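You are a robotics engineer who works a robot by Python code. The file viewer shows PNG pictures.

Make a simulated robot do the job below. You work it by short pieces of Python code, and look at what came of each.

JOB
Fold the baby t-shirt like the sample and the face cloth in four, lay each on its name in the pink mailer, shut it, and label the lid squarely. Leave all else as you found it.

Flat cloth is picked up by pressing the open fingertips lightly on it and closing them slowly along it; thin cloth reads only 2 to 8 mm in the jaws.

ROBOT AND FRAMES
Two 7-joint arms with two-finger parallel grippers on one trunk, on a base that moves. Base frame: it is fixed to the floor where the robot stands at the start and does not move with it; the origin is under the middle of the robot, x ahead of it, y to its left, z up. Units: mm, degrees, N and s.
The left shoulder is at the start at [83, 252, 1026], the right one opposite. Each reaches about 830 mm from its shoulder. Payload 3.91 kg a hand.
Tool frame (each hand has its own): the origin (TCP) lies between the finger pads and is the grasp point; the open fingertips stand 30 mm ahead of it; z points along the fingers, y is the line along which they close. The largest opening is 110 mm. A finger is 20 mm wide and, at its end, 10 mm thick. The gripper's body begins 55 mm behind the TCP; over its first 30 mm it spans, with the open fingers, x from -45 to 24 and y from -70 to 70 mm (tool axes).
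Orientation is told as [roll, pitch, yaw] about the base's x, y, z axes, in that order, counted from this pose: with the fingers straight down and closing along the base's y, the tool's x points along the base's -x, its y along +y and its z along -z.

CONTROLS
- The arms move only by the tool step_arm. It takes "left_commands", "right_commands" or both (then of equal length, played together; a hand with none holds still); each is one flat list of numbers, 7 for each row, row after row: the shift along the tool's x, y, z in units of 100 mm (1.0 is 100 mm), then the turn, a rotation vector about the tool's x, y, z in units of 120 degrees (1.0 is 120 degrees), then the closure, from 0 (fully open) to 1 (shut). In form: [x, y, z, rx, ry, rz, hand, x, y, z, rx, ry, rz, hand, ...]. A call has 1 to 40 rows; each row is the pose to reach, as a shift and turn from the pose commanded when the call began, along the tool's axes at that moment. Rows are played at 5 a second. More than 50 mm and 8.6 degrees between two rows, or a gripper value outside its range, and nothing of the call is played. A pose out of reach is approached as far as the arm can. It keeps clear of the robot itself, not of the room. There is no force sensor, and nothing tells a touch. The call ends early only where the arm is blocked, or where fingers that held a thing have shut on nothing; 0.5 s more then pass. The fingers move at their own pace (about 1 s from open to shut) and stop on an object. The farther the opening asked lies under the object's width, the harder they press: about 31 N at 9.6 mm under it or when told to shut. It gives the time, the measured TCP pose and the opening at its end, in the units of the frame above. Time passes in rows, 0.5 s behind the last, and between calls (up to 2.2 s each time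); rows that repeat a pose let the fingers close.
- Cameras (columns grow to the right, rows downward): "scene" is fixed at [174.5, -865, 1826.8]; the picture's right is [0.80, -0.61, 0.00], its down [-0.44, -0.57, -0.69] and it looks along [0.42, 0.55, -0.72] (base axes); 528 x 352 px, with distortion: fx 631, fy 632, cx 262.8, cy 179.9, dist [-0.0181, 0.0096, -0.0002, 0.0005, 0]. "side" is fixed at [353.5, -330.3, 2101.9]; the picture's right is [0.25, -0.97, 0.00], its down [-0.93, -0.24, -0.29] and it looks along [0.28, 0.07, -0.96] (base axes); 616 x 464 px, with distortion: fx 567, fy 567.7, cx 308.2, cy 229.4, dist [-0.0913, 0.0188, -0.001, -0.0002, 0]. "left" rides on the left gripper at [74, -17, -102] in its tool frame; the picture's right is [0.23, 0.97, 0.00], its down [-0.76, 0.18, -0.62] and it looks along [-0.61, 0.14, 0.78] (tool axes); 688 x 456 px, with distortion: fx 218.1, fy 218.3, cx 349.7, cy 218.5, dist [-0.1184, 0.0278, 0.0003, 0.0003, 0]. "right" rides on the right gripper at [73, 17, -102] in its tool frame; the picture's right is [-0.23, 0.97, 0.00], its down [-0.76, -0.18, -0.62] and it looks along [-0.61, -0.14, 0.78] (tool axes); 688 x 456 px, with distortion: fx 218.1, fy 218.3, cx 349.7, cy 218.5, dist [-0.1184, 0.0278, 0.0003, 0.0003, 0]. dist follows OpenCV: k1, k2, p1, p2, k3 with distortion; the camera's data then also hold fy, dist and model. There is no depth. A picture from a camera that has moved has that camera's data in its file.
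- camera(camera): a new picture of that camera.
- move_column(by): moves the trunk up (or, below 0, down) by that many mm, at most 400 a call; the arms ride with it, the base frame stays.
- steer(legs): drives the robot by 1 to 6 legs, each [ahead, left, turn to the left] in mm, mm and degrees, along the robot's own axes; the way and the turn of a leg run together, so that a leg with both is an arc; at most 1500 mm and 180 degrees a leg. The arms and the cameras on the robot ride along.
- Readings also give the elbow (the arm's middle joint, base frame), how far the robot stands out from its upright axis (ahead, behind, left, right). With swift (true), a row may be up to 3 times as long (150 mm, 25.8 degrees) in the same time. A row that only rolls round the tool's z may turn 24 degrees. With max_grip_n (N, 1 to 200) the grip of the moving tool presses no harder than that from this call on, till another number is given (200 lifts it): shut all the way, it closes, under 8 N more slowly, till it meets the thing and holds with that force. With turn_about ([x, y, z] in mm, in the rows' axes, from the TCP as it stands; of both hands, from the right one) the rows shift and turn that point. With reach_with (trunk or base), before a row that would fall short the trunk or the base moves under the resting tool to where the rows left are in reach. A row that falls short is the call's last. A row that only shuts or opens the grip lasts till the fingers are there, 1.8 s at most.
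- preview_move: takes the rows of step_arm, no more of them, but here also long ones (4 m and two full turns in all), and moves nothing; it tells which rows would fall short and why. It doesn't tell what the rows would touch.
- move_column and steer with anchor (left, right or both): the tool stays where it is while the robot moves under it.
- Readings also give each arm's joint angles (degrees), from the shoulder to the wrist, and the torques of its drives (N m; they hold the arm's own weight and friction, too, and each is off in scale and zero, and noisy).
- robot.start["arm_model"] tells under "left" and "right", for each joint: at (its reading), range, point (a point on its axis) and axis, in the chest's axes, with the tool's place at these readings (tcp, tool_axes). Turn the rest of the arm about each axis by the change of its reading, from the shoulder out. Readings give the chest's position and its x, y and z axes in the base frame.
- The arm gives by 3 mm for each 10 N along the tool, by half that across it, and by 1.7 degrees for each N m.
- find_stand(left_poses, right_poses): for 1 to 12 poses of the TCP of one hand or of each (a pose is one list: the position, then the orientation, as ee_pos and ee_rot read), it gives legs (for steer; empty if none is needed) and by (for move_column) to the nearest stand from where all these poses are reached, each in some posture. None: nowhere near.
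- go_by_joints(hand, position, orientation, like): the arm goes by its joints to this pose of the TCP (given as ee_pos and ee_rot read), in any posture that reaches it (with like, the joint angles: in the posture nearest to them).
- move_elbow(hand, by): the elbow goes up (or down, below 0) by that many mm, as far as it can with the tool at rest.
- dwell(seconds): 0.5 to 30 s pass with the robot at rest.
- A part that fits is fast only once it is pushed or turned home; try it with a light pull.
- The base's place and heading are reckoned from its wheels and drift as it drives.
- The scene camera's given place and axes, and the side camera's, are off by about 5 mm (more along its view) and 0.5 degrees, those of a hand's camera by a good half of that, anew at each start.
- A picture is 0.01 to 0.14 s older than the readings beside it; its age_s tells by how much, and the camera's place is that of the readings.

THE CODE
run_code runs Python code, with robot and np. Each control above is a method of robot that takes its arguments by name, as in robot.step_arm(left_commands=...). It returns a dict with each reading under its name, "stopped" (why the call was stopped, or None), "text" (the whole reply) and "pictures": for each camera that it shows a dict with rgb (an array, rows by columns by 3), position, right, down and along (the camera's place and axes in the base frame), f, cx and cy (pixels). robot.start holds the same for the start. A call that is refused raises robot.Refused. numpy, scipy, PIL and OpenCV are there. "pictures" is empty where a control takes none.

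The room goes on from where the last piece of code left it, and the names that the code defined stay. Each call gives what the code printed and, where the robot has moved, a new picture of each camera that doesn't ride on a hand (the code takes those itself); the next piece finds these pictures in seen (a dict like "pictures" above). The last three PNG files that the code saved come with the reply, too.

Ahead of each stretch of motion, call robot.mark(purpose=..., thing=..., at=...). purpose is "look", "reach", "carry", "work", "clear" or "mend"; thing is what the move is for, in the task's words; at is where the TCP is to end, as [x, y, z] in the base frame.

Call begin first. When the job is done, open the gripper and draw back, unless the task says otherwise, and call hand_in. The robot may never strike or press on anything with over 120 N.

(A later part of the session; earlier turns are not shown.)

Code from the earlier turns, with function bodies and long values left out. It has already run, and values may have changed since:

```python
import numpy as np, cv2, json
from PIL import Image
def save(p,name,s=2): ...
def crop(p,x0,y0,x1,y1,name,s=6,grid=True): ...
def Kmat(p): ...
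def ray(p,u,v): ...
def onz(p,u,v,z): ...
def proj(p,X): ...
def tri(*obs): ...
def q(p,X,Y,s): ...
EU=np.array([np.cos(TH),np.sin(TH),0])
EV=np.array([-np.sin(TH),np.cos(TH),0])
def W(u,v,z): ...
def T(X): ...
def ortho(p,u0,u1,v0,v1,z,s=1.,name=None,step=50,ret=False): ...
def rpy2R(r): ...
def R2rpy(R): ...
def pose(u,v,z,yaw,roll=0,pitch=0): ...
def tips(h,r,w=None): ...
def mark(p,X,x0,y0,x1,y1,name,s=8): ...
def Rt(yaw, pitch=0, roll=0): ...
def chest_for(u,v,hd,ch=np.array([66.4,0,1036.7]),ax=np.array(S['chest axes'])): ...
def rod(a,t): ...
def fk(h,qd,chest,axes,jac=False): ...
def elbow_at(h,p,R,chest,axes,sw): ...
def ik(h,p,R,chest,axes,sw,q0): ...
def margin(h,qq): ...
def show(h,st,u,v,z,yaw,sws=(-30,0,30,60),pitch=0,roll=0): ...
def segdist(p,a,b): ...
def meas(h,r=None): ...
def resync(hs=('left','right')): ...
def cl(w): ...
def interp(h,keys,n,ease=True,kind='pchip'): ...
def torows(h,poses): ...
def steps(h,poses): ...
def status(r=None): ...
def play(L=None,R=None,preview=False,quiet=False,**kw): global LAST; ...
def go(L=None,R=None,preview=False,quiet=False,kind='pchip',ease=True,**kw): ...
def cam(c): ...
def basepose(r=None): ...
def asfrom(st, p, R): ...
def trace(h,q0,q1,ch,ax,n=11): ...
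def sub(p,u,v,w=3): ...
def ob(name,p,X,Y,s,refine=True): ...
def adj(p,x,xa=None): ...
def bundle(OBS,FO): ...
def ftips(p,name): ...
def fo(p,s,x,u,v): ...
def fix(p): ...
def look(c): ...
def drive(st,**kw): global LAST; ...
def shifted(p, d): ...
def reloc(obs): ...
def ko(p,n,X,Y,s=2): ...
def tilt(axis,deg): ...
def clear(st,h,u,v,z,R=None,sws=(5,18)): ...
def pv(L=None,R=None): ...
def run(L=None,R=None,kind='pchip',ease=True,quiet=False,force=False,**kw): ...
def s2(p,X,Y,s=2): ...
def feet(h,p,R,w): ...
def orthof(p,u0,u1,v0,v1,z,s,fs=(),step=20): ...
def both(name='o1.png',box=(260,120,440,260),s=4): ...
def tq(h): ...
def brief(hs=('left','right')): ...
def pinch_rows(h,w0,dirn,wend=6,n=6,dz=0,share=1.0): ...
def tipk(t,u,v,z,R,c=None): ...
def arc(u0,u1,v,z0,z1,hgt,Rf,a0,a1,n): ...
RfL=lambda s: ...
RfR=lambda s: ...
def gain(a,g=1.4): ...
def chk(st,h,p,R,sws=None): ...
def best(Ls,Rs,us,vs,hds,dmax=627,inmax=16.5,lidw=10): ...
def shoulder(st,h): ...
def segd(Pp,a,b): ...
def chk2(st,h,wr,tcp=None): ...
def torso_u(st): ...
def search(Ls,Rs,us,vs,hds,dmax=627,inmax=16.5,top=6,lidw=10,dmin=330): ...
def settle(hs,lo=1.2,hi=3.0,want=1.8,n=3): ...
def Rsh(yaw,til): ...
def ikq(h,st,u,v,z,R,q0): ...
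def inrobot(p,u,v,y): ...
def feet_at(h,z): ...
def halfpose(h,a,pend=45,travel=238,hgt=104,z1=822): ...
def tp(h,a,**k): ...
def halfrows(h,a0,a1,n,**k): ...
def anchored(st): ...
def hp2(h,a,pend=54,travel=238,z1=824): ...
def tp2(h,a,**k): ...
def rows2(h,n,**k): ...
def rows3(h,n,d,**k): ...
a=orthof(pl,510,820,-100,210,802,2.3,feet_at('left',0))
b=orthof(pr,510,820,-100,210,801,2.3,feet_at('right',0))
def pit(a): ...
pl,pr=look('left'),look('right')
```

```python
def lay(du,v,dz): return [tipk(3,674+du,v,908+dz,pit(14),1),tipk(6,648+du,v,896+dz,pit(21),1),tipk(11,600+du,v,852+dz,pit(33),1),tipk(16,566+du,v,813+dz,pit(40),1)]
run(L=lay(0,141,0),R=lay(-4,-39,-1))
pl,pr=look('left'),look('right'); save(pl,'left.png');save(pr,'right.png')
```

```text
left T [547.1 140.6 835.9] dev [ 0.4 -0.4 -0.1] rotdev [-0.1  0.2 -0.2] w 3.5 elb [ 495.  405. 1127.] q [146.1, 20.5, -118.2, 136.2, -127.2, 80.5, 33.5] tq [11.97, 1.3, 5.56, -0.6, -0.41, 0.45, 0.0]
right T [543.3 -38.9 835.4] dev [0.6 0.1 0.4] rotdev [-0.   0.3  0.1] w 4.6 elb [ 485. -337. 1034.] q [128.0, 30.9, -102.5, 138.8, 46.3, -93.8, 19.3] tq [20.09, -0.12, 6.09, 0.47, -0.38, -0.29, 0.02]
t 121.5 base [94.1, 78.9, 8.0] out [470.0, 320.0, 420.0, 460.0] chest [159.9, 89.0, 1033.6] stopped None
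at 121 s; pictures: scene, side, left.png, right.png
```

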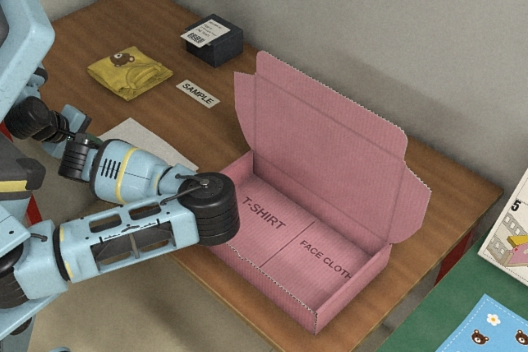

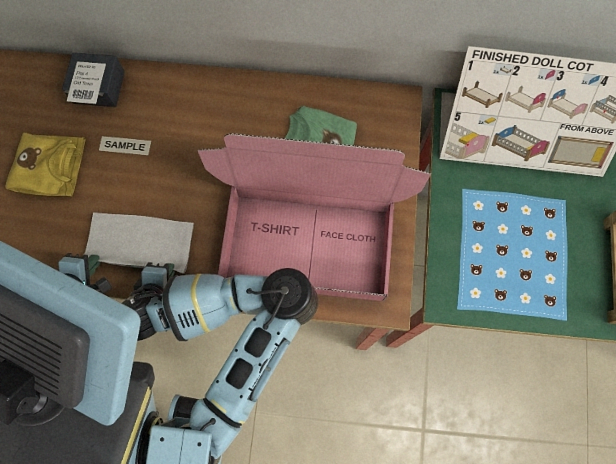

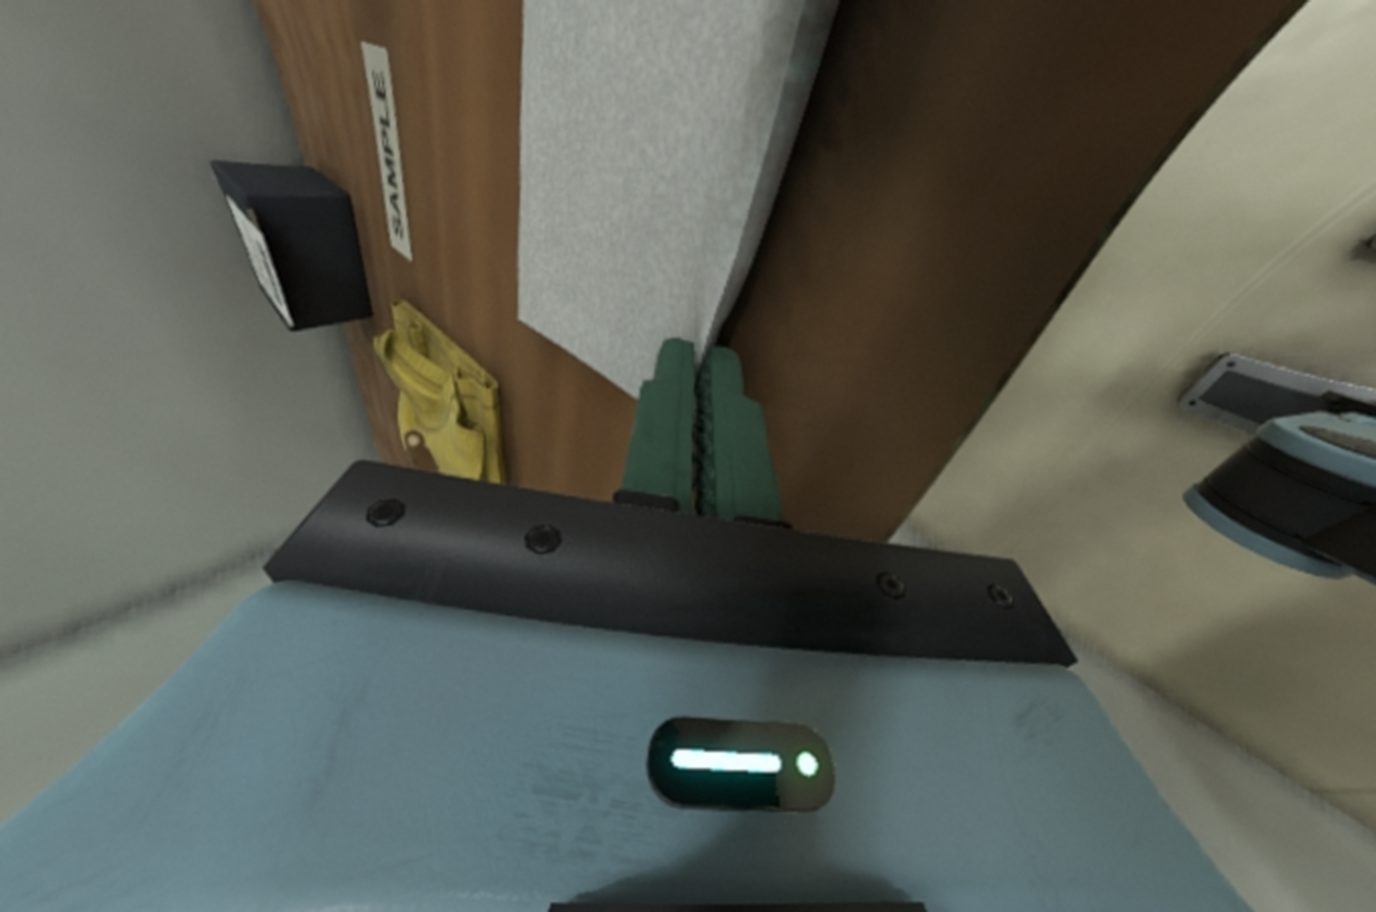

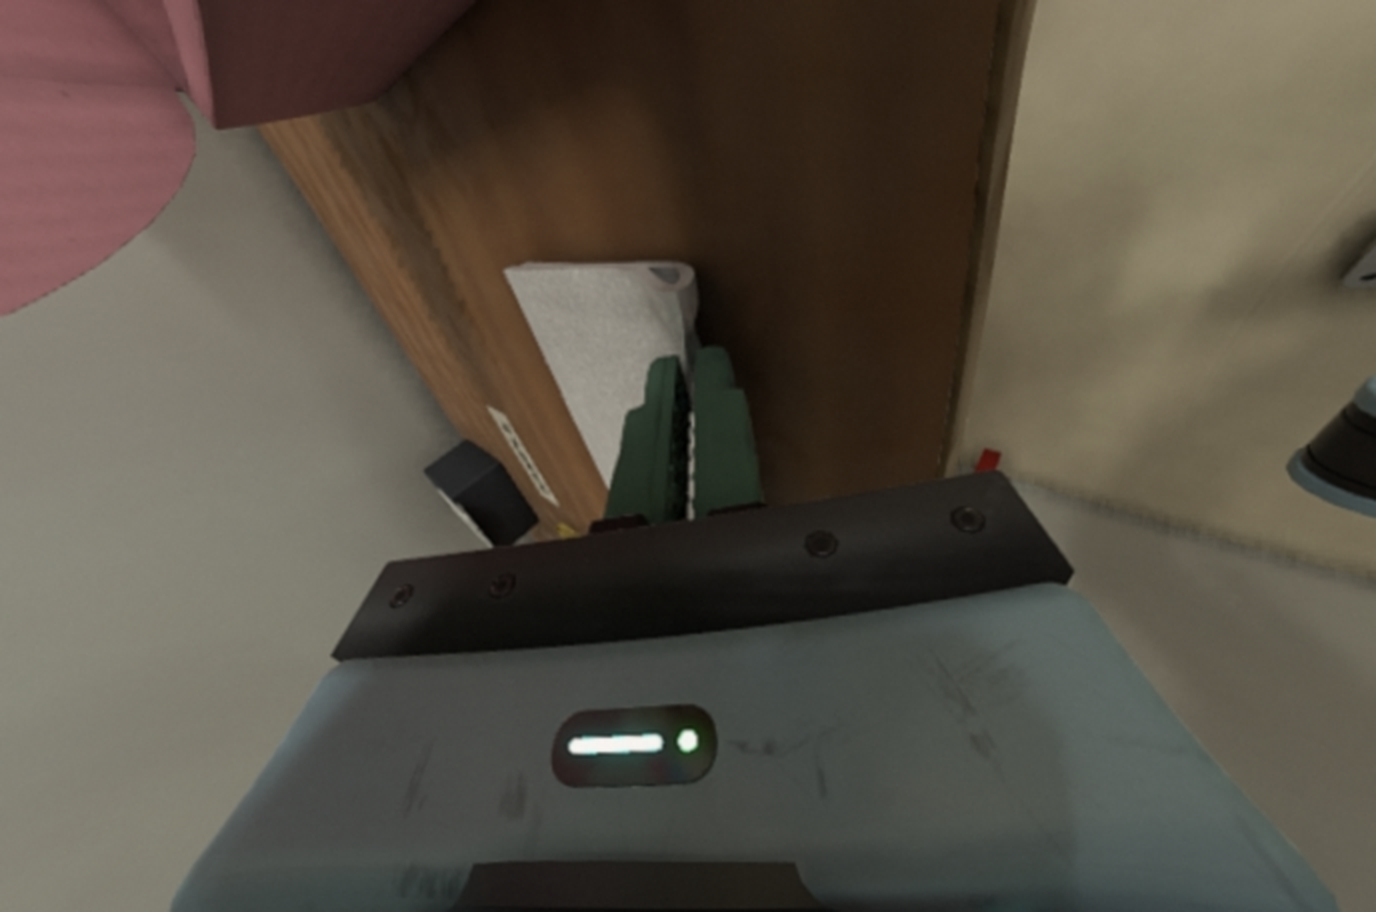

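```python
robot.mark(purpose='clear',thing='face cloth',at=[float(x) for x in W(545,141,870)])
run(L=[tipk(2,566,141,815,pit(40),cl(14)),tipk(6,545,141,840,pit(30),cl(18))],R=[tipk(2,562,-39,814,pit(40),cl(14)),tipk(6,541,-39,839,pit(30),cl(18))],quiet=True)
robot.mark(purpose='reach',thing='face cloth (right hand), baby t-shirt (left hand)',at=[float(x) for x in W(617,52,835)])
RS=tilt(EU,-12)@tilt(EV,-4)@Rt(4); print(T(RS[:,2]*100))
run(L=[tipk(5,580,190,890,tilt(EV,-20)@Rt(72),cl(26)),tipk(12,730,335,905,tilt(EU,-8)@tilt(EV,-8)@Rt(28),cl(40)),tipk(18,795,385,872,RS,cl(40))],
    R=[tipk(5,560,-30,880,tilt(EV,-20)@Rt(110),cl(30)),tipk(12,605,30,868,tilt(EV,-5)@Rt(158),cl(44)),tipk(18,617,50,845,Rt(180),cl(44))])
pl,pr=look('left'),look('right'); save(pl,'left.png');save(pr,'right.png')
a=orthof(pl,690,900,220,450,818,2.8,feet_at('left',0)); b=orthof(pr,510,720,-110,210,805,2.8,feet_at('right',0))
Image.fromarray(np.hstack([gain(a,1.2),b])).save('o1.png')
```

```text
[  7.  -20.7 -97.6]
left T [793.  390.4 900.3] dev [ 0.1 -0.8 -1. ] rotdev [-0.1  0.3  0.1] w 40.5 elb [ 477.  480. 1067.] q [134.5, 35.2, -99.2, 50.2, -70.9, 85.8, -160.6] tq [18.77, -0.5, 5.4, -0.46, 0.18, -0.04, 0.07]
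right T [617.8  50.2 874.6] dev [ 0.8  0.2 -0.4] rotdev [-0.1 -0.   0.1] w 42.4 elb [ 514. -240. 1055.] q [130.2, 13.6, -90.1, 90.0, 95.5, -91.3, -104.1] tq [26.55, 1.25, 6.95, -0.08, -0.05, 0.09, 0.18]
t 127.3 base [94.1, 78.9, 8.0] out [730.0, 320.0, 490.0, 360.0] chest [159.9, 88.8, 1033.6] stopped None
at 127 s; pictures: scene, side, left.png, right.png, o1.png
```

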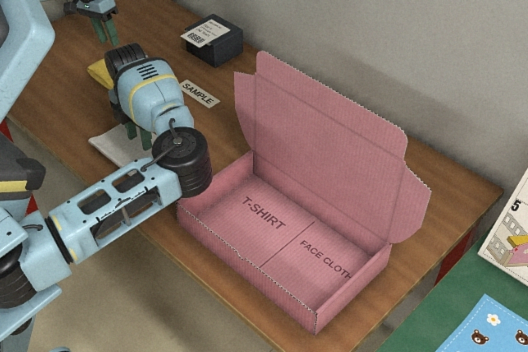

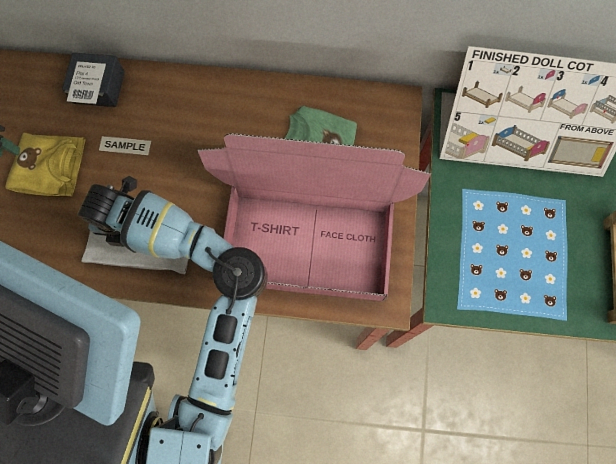

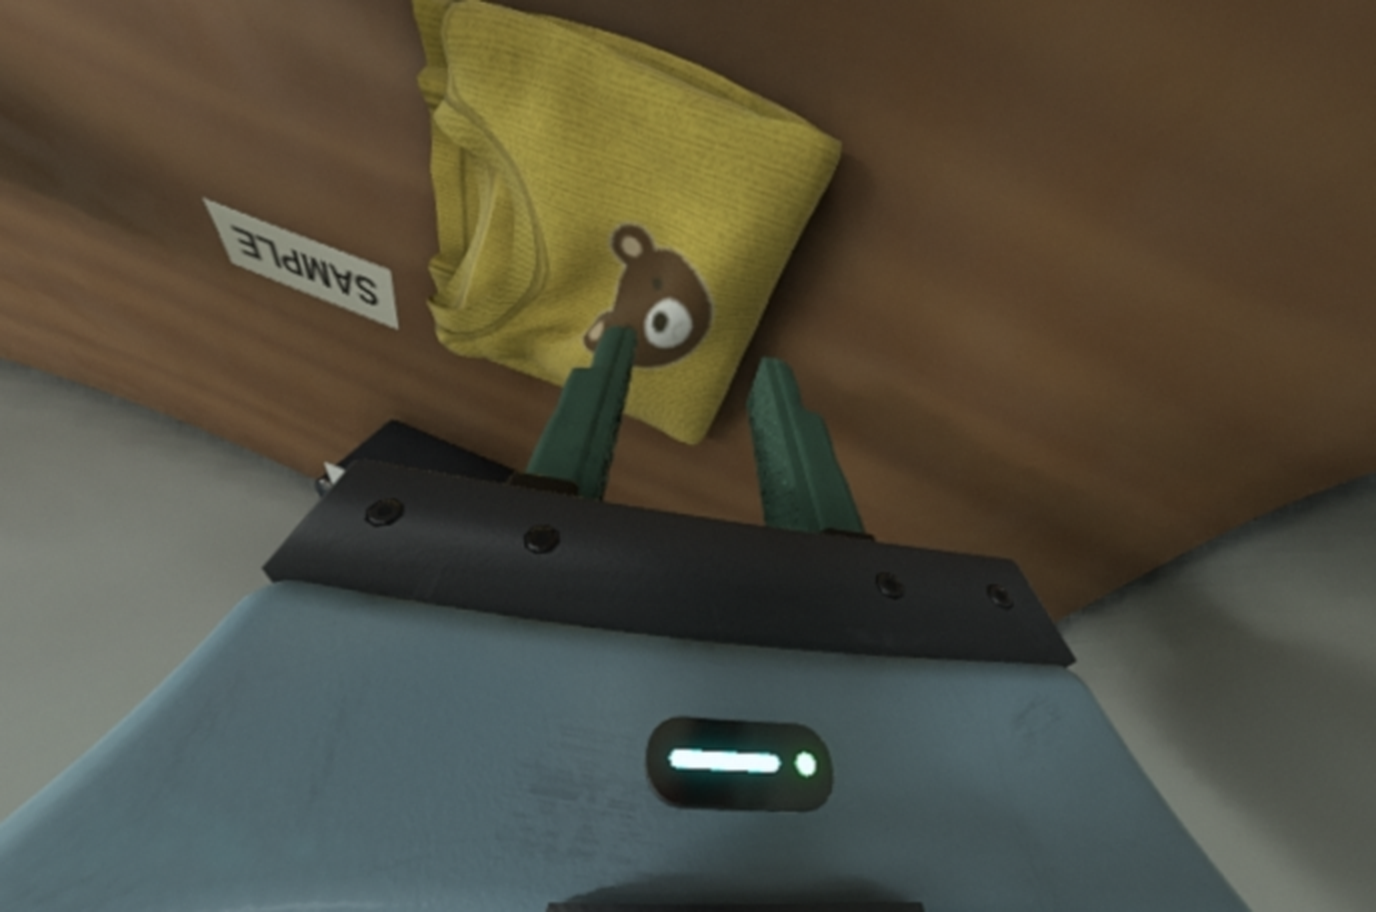

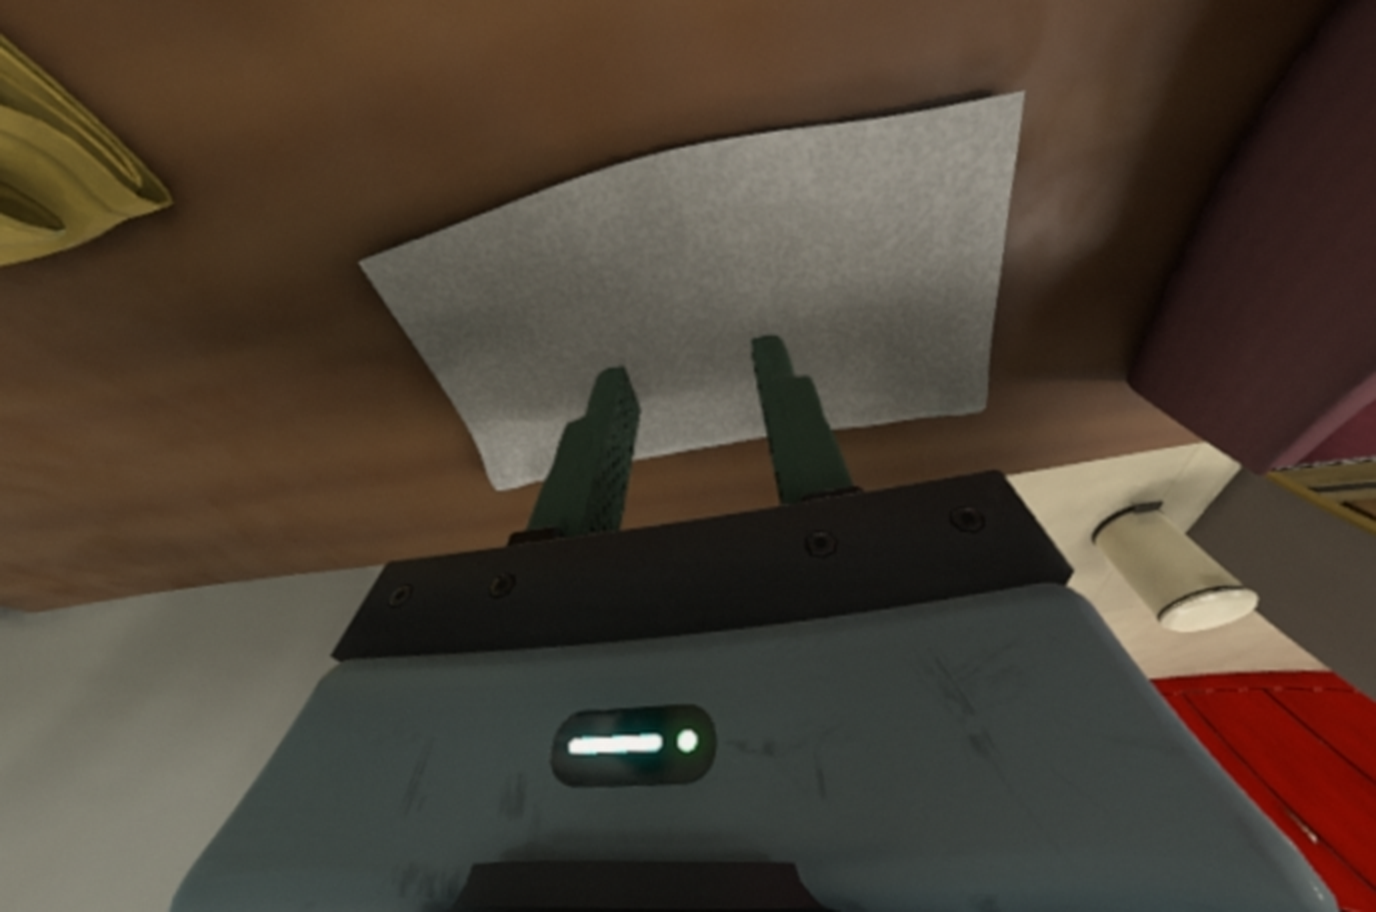

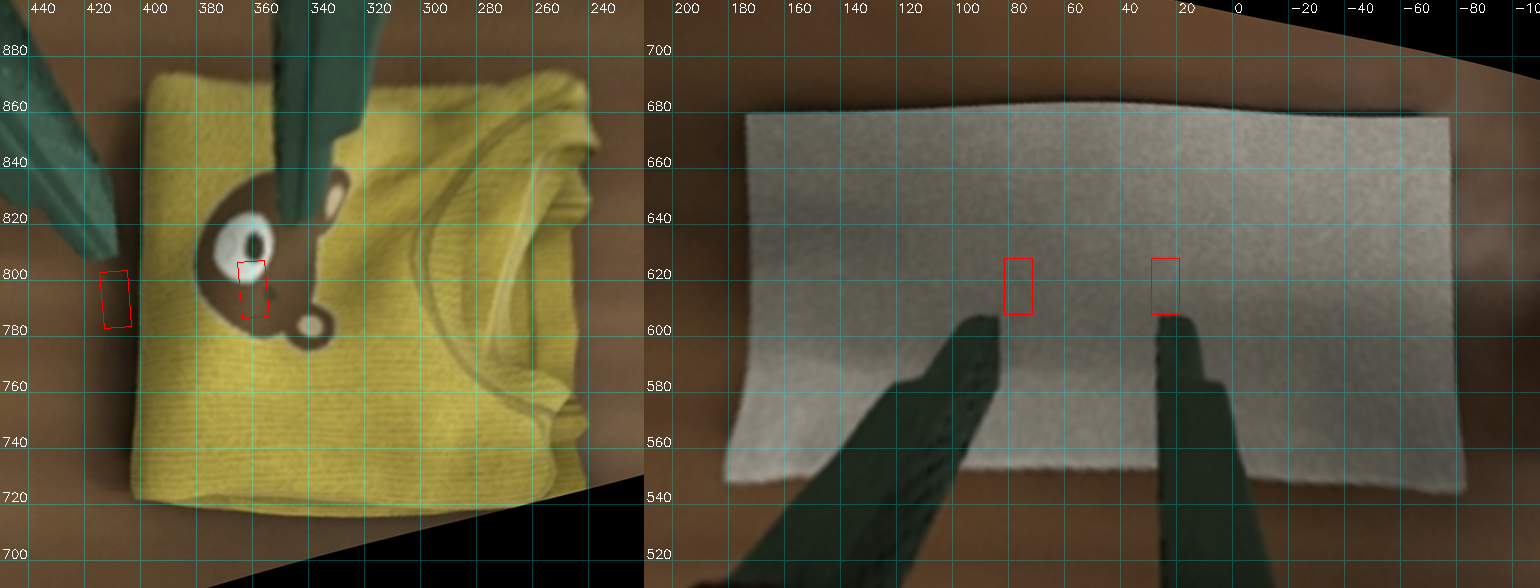

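```python
RS=tilt(EU,-12)@tilt(EV,-3)@Rt(2)
run(L=[tipk(5,793,387,830,RS,cl(42)),tipk(9,793,386,809.5,RS)],R=[tipk(5,618,48,813,Rt(180),cl(44)),tipk(9,618,48,801,Rt(180))])
settle(('right',),lo=1.8,hi=3.6,want=2.6)
pl,pr=both(box=(250,60,450,260),s=4)
```

```text
left T [790.8 392.1 838.8] dev [-0.6 -0.1  0. ] rotdev [-0.1 -0.3  0.2] w 40.8 elb [ 477.  486. 1038.] q [128.6, 36.3, -99.1, 52.0, -72.4, 80.4, -163.0] tq [18.2, 0.36, 5.77, -0.32, 0.21, 0.02, 0.02]
right T [618.6  47.9 834.3] dev [ 0.6 -0.1  3.3] rotdev [ 0.  -0.2  0. ] w 42.4 elb [ 515. -243. 1031.] q [126.3, 14.0, -92.0, 90.7, 91.6, -88.5, -103.9] tq [23.37, 0.51, 5.22, -0.04, -0.01, 0.09, 0.07]
t 129.3 base [94.1, 78.9, 8.0] out [720.0, 320.0, 500.0, 360.0] chest [159.4, 88.7, 1033.7] stopped None
at 130 s; pictures: scene, side, o1.png
```

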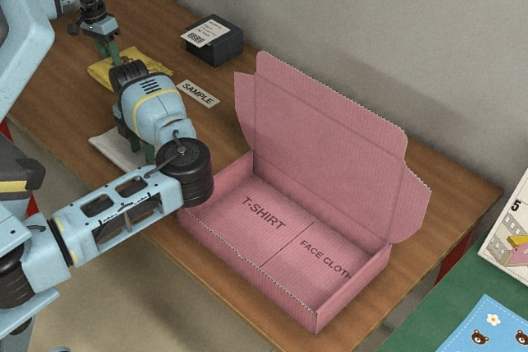

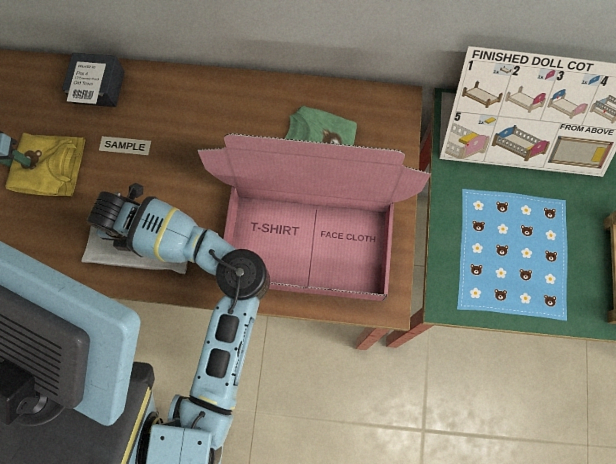

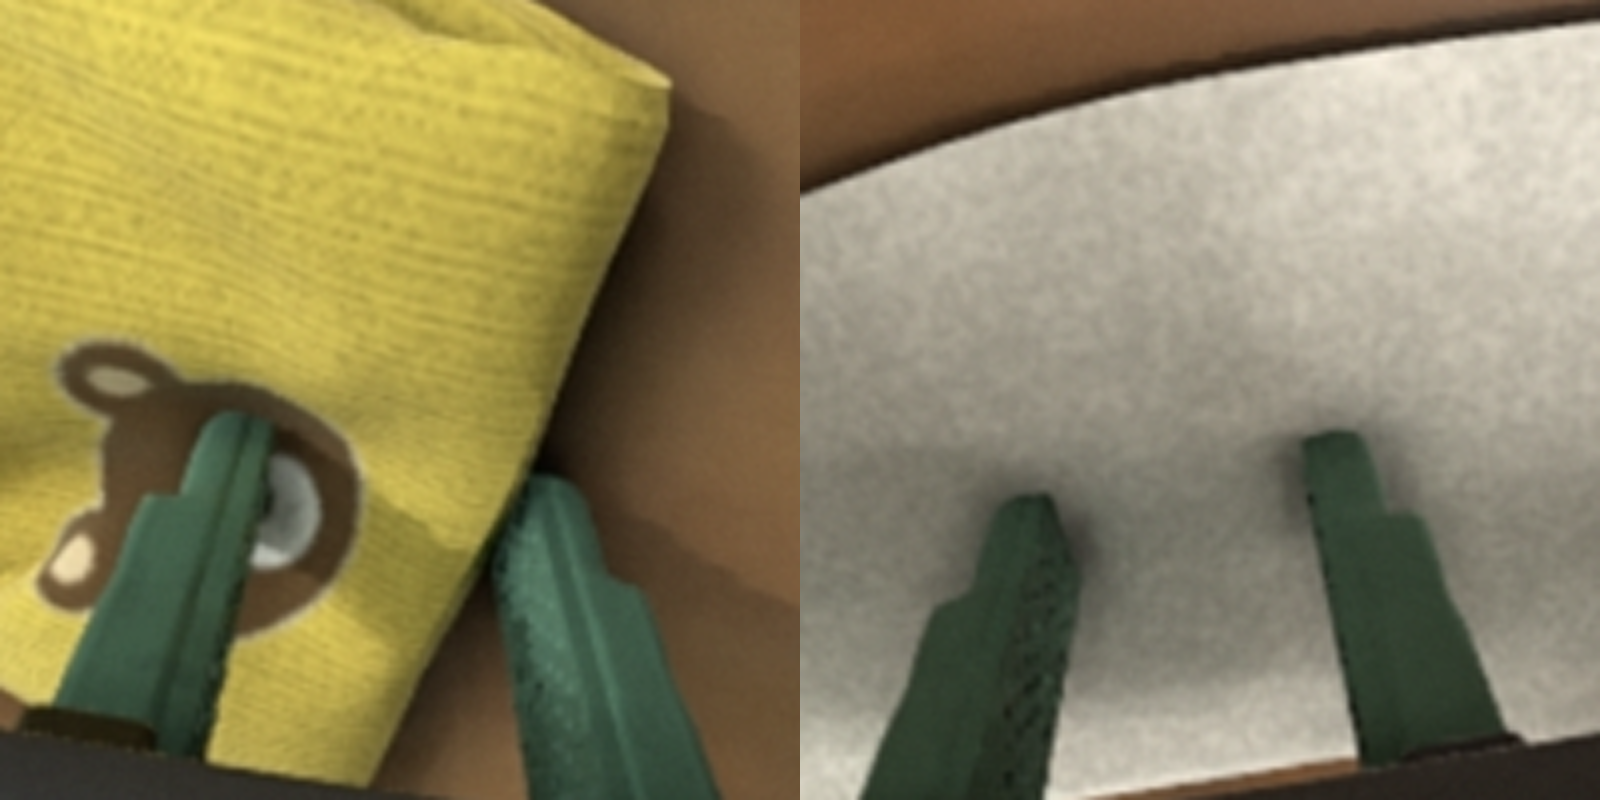

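```python
robot.mark(purpose='work',thing='face cloth: fold in four (right hand); pick up the folded t-shirt (left hand)',at=[float(x) for x in W(618,48,960)])
PL=pinch_rows('left',41,EV,wend=12,n=6,dz=-3.5,share=0.4)[1:-1]; PR=pinch_rows('right',43,EV*0,n=6,dz=0.5)[1:-1]
play(PL,PR)
pl,pr=both(box=(250,20,450,260),s=4)
```

```text
left T [791.3 397.5 836.1] dev [-0.1 -0.5  0.8] rotdev [-0.2 -0.2  0.1] w 6.2 elb [ 477.  486. 1036.] q [128.2, 36.3, -99.0, 50.9, -72.3, 80.6, -164.2] tq [17.36, -0.07, 5.09, -0.39, 0.23, 0.17, 0.01]
right T [618.4  48.4 834.7] dev [0.4 0.4 3.2] rotdev [ 0.1 -0.3  0.1] w 8.4 elb [ 515. -243. 1031.] q [126.3, 14.1, -91.9, 90.8, 91.4, -88.4, -103.9] tq [22.84, 0.51, 5.09, -0.11, -0.07, 0.07, 0.09]
t 136.9 base [94.1, 78.9, 8.0] out [720.0, 320.0, 500.0, 360.0] chest [159.3, 88.6, 1033.5] stopped None
at 137 s; pictures: scene, side, o1.png
```

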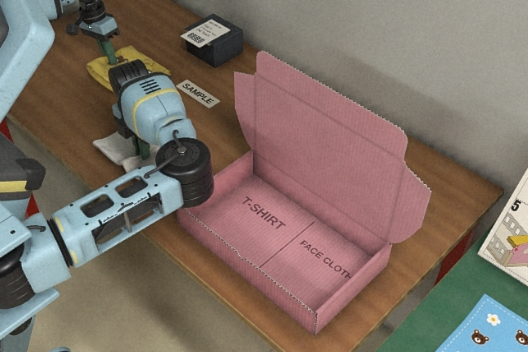

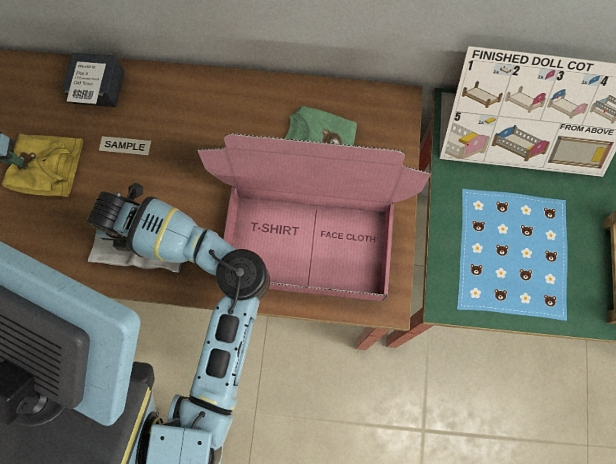

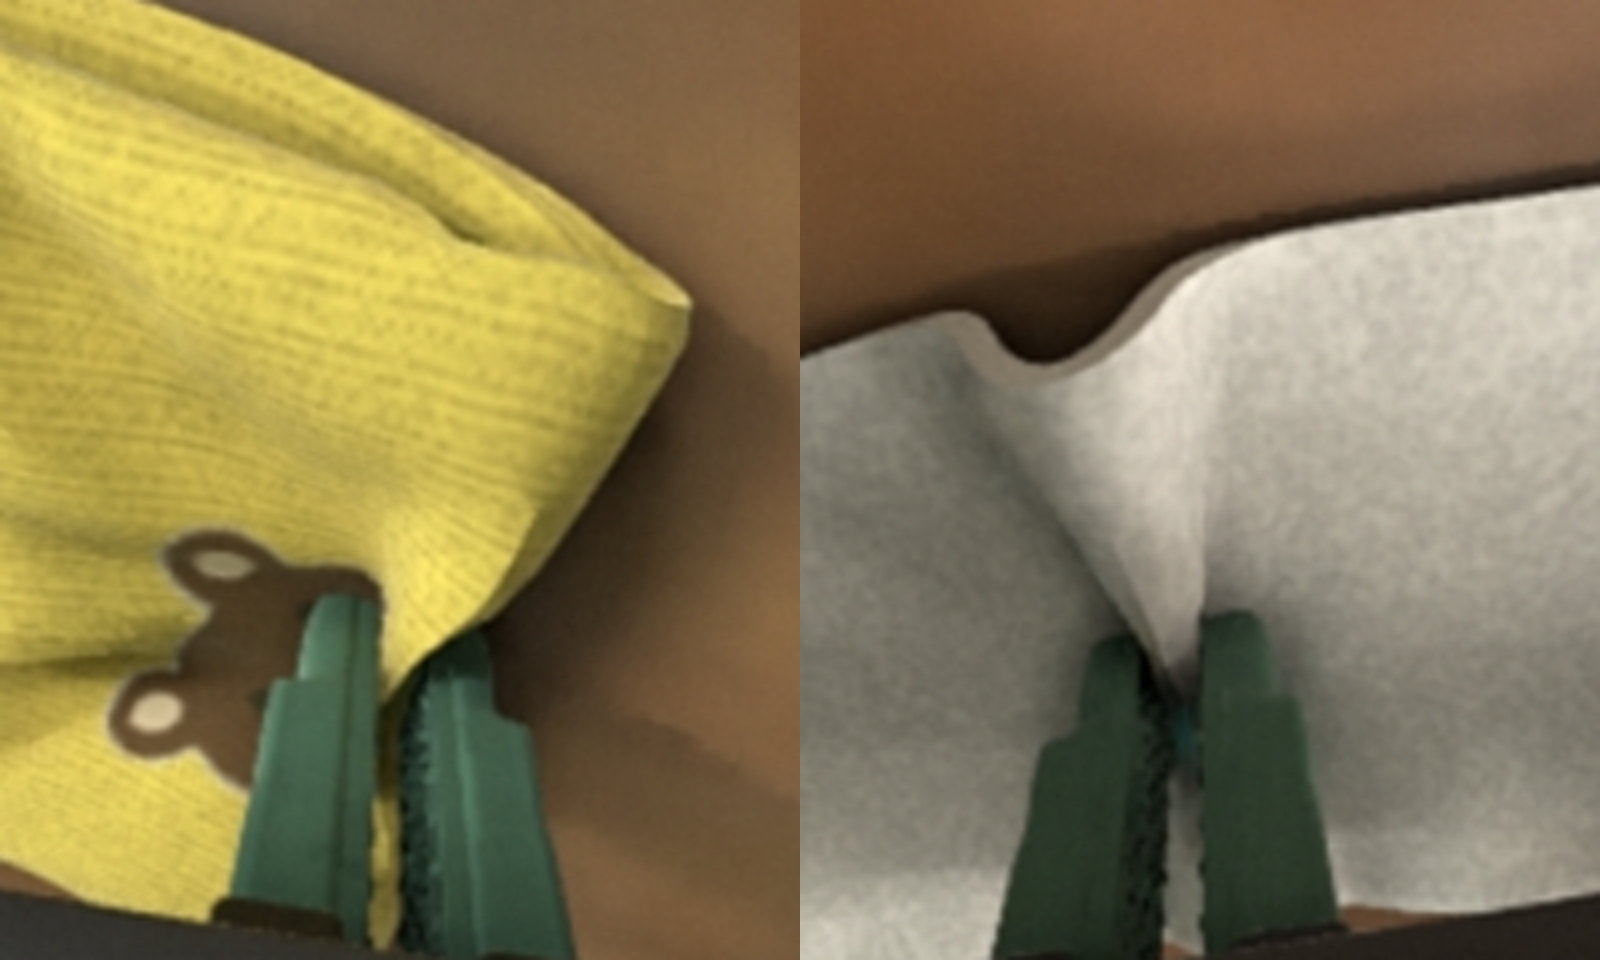

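```python
run(L=[tipk(5,791,378,860,RS,1),tipk(10,780,335,930,tilt(EU,-12)@tilt(EV,-3)@Rt(2),1),tipk(14,760,290,975,tilt(EU,-12)@Rt(0),1)],
    R=[tipk(5,618,48,850,Rt(180),1),tipk(11,618,48,915,Rt(180),1),tipk(14,616,44,935,Rt(180),1)])
pl,pr=look('left'),look('right'); save(pl,'left.png');save(pr,'right.png'); crop(look('scene'),70,0,250,180,'c1.png',6)
```

```text
left T [ 760.2  295.8 1004.1] dev [ 0.2 -0.4 -0.2] rotdev [-0.1  0.3  0. ] w 4.6 elb [ 481.  446. 1120.] q [143.8, 28.6, -96.6, 55.0, -66.6, 96.4, -151.0] tq [18.07, -1.24, 5.91, -1.33, 0.25, -0.01, 0.05]
right T [616.   44.1 964.8] dev [ 0.   0.1 -0.2] rotdev [ 0.  -0.2  0. ] w 7.8 elb [ 506. -240. 1101.] q [137.7, 13.5, -84.7, 87.0, 102.4, -98.8, -105.5] tq [27.22, 0.51, 7.02, -1.12, 0.06, -0.04, 0.07]
t 140.5 base [94.1, 78.9, 8.0] out [700.0, 320.0, 460.0, 360.0] chest [159.9, 88.7, 1033.9] stopped None
at 144 s; pictures: scene, side, left.png, right.png, c1.png
```

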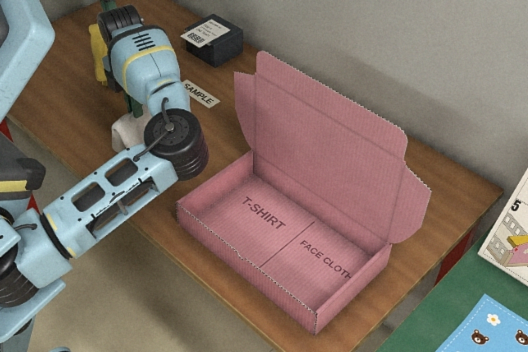

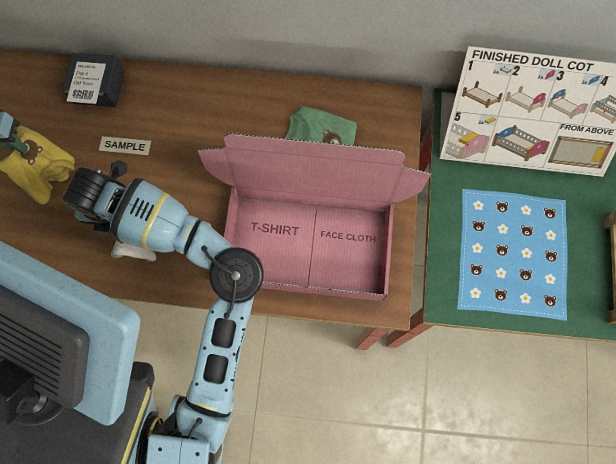

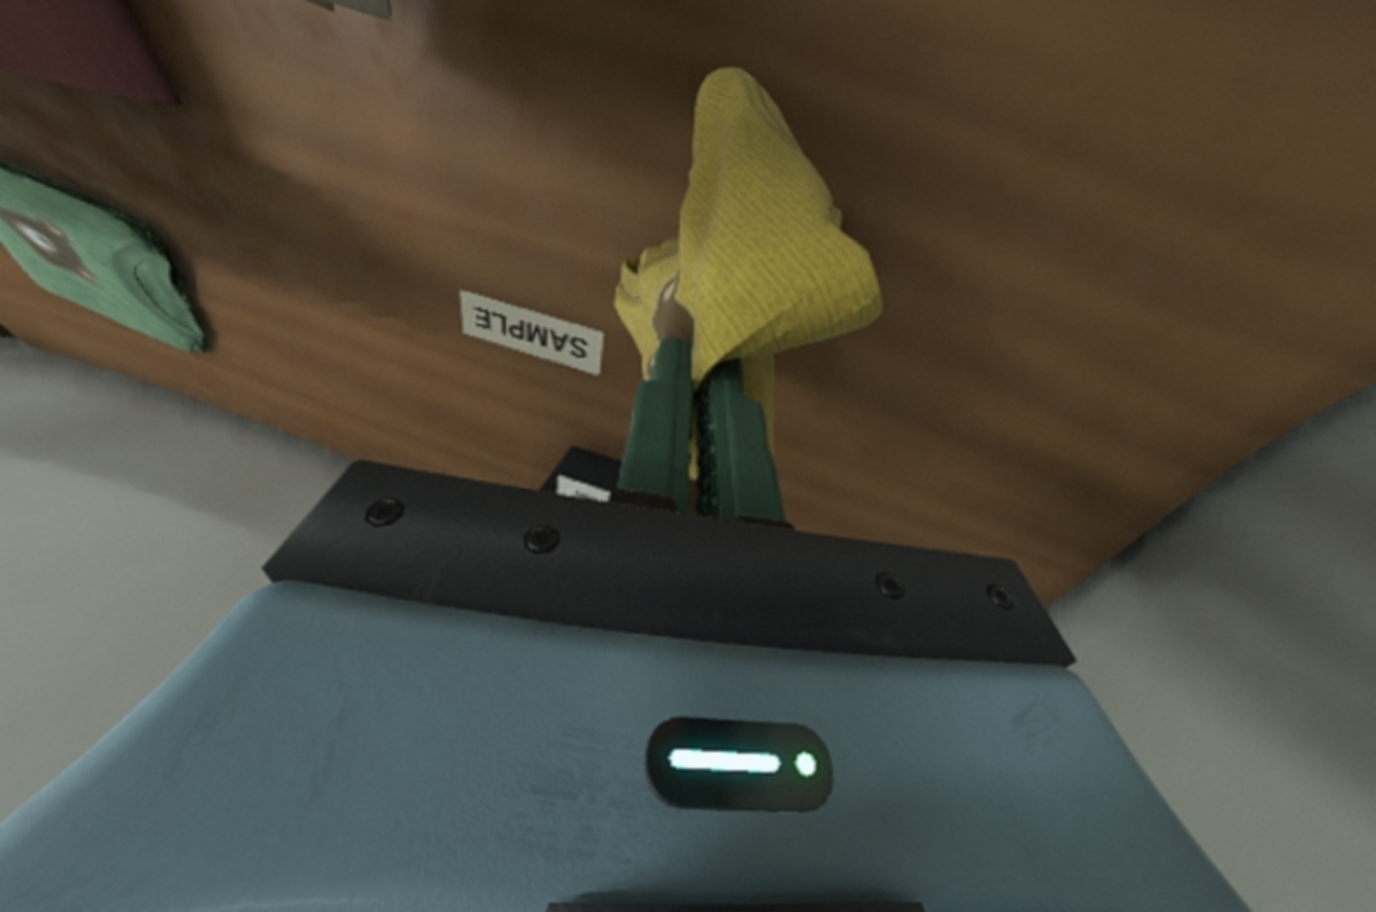

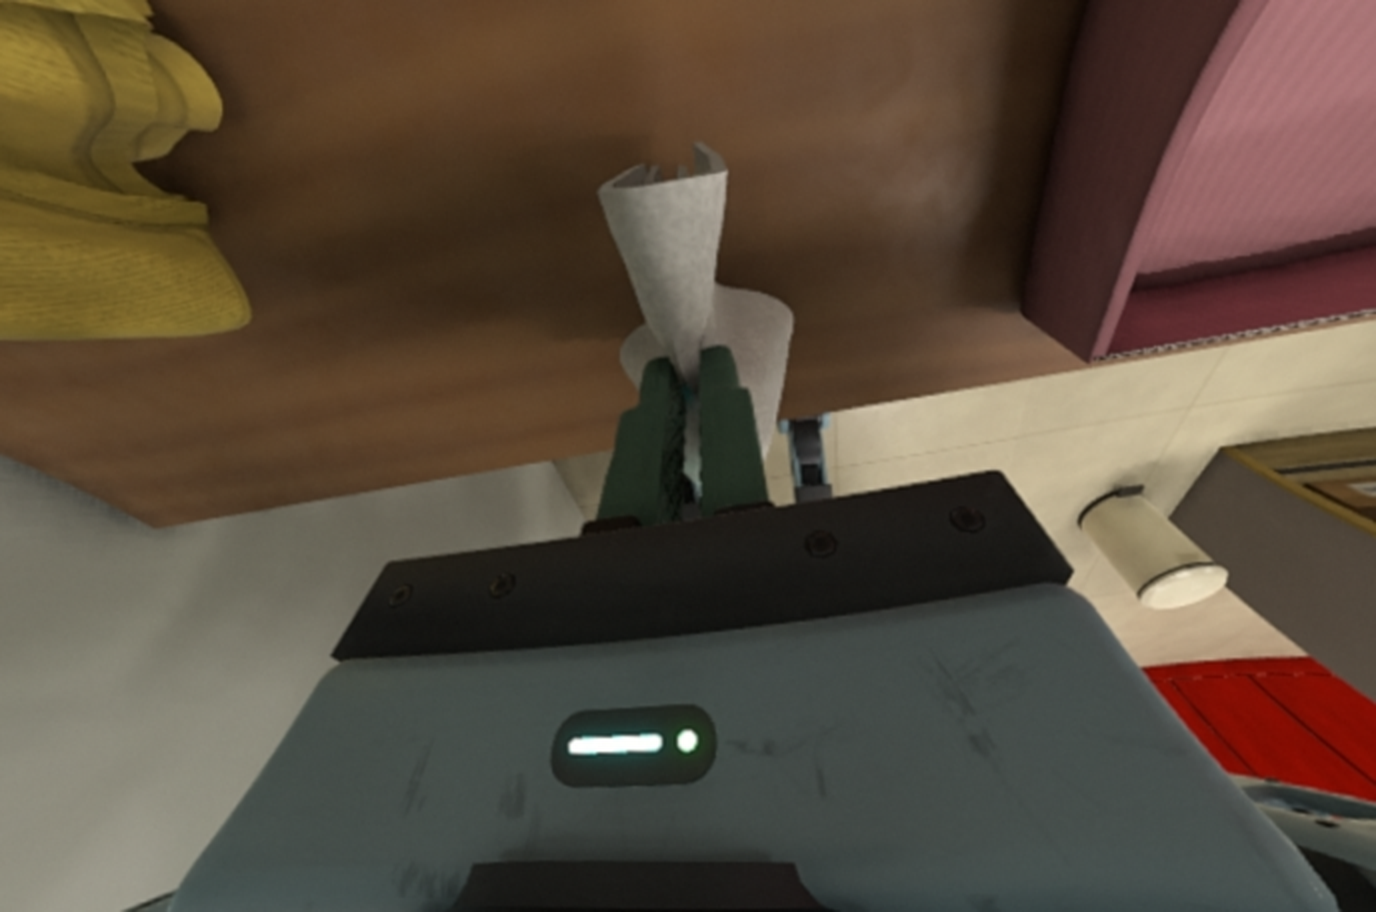

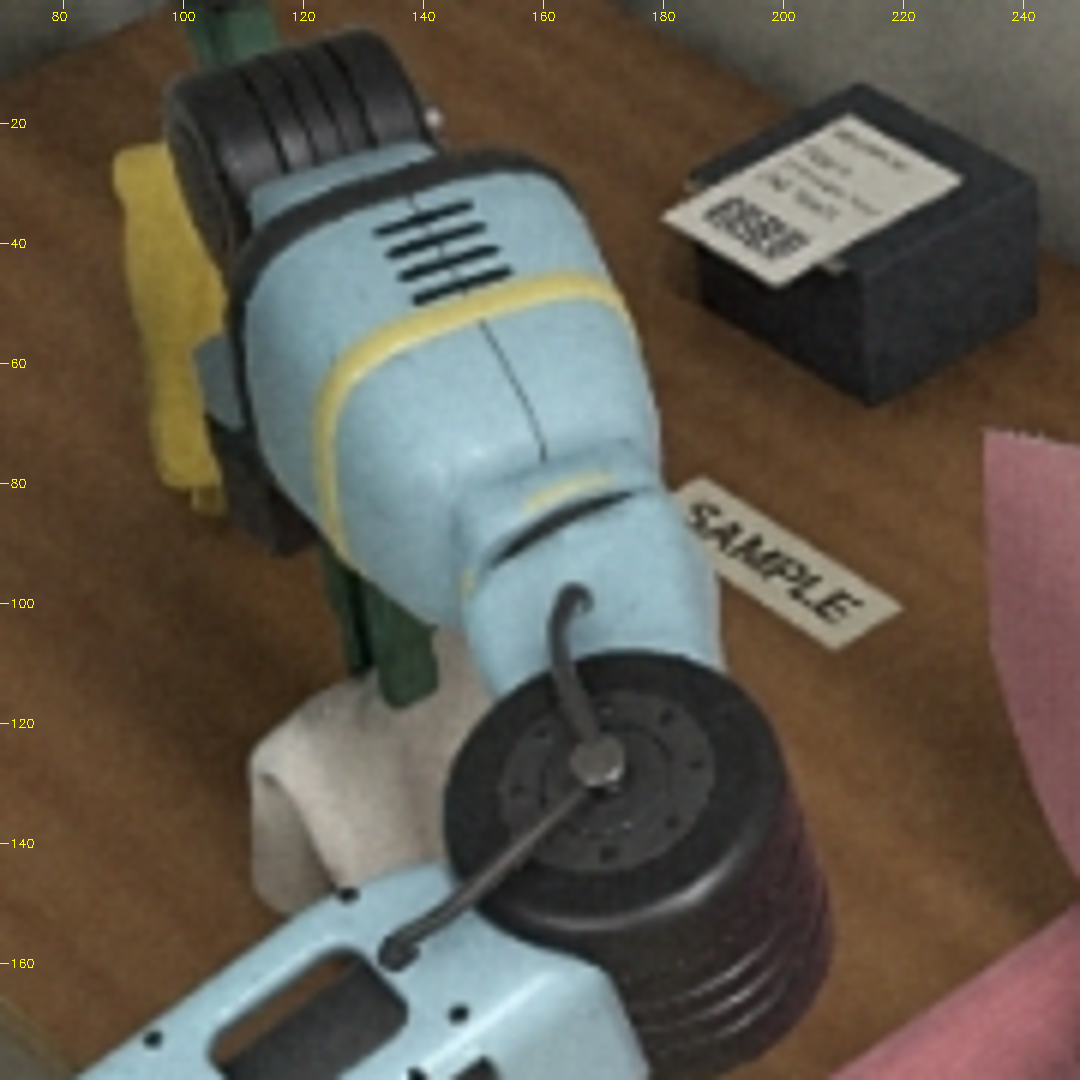

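```python
sd2=look('side'); crop(sd2,0,100,170,270,'c1.png',7)
x=dict(pr); x['rgb']=gain(pr['rgb'],1.3); crop(x,0,0,200,200,'c2.png',5); crop(x,280,50,420,260,'c3.png',5)
```

```text
at 147 s; pictures: c1.png, c2.png, c3.png
```

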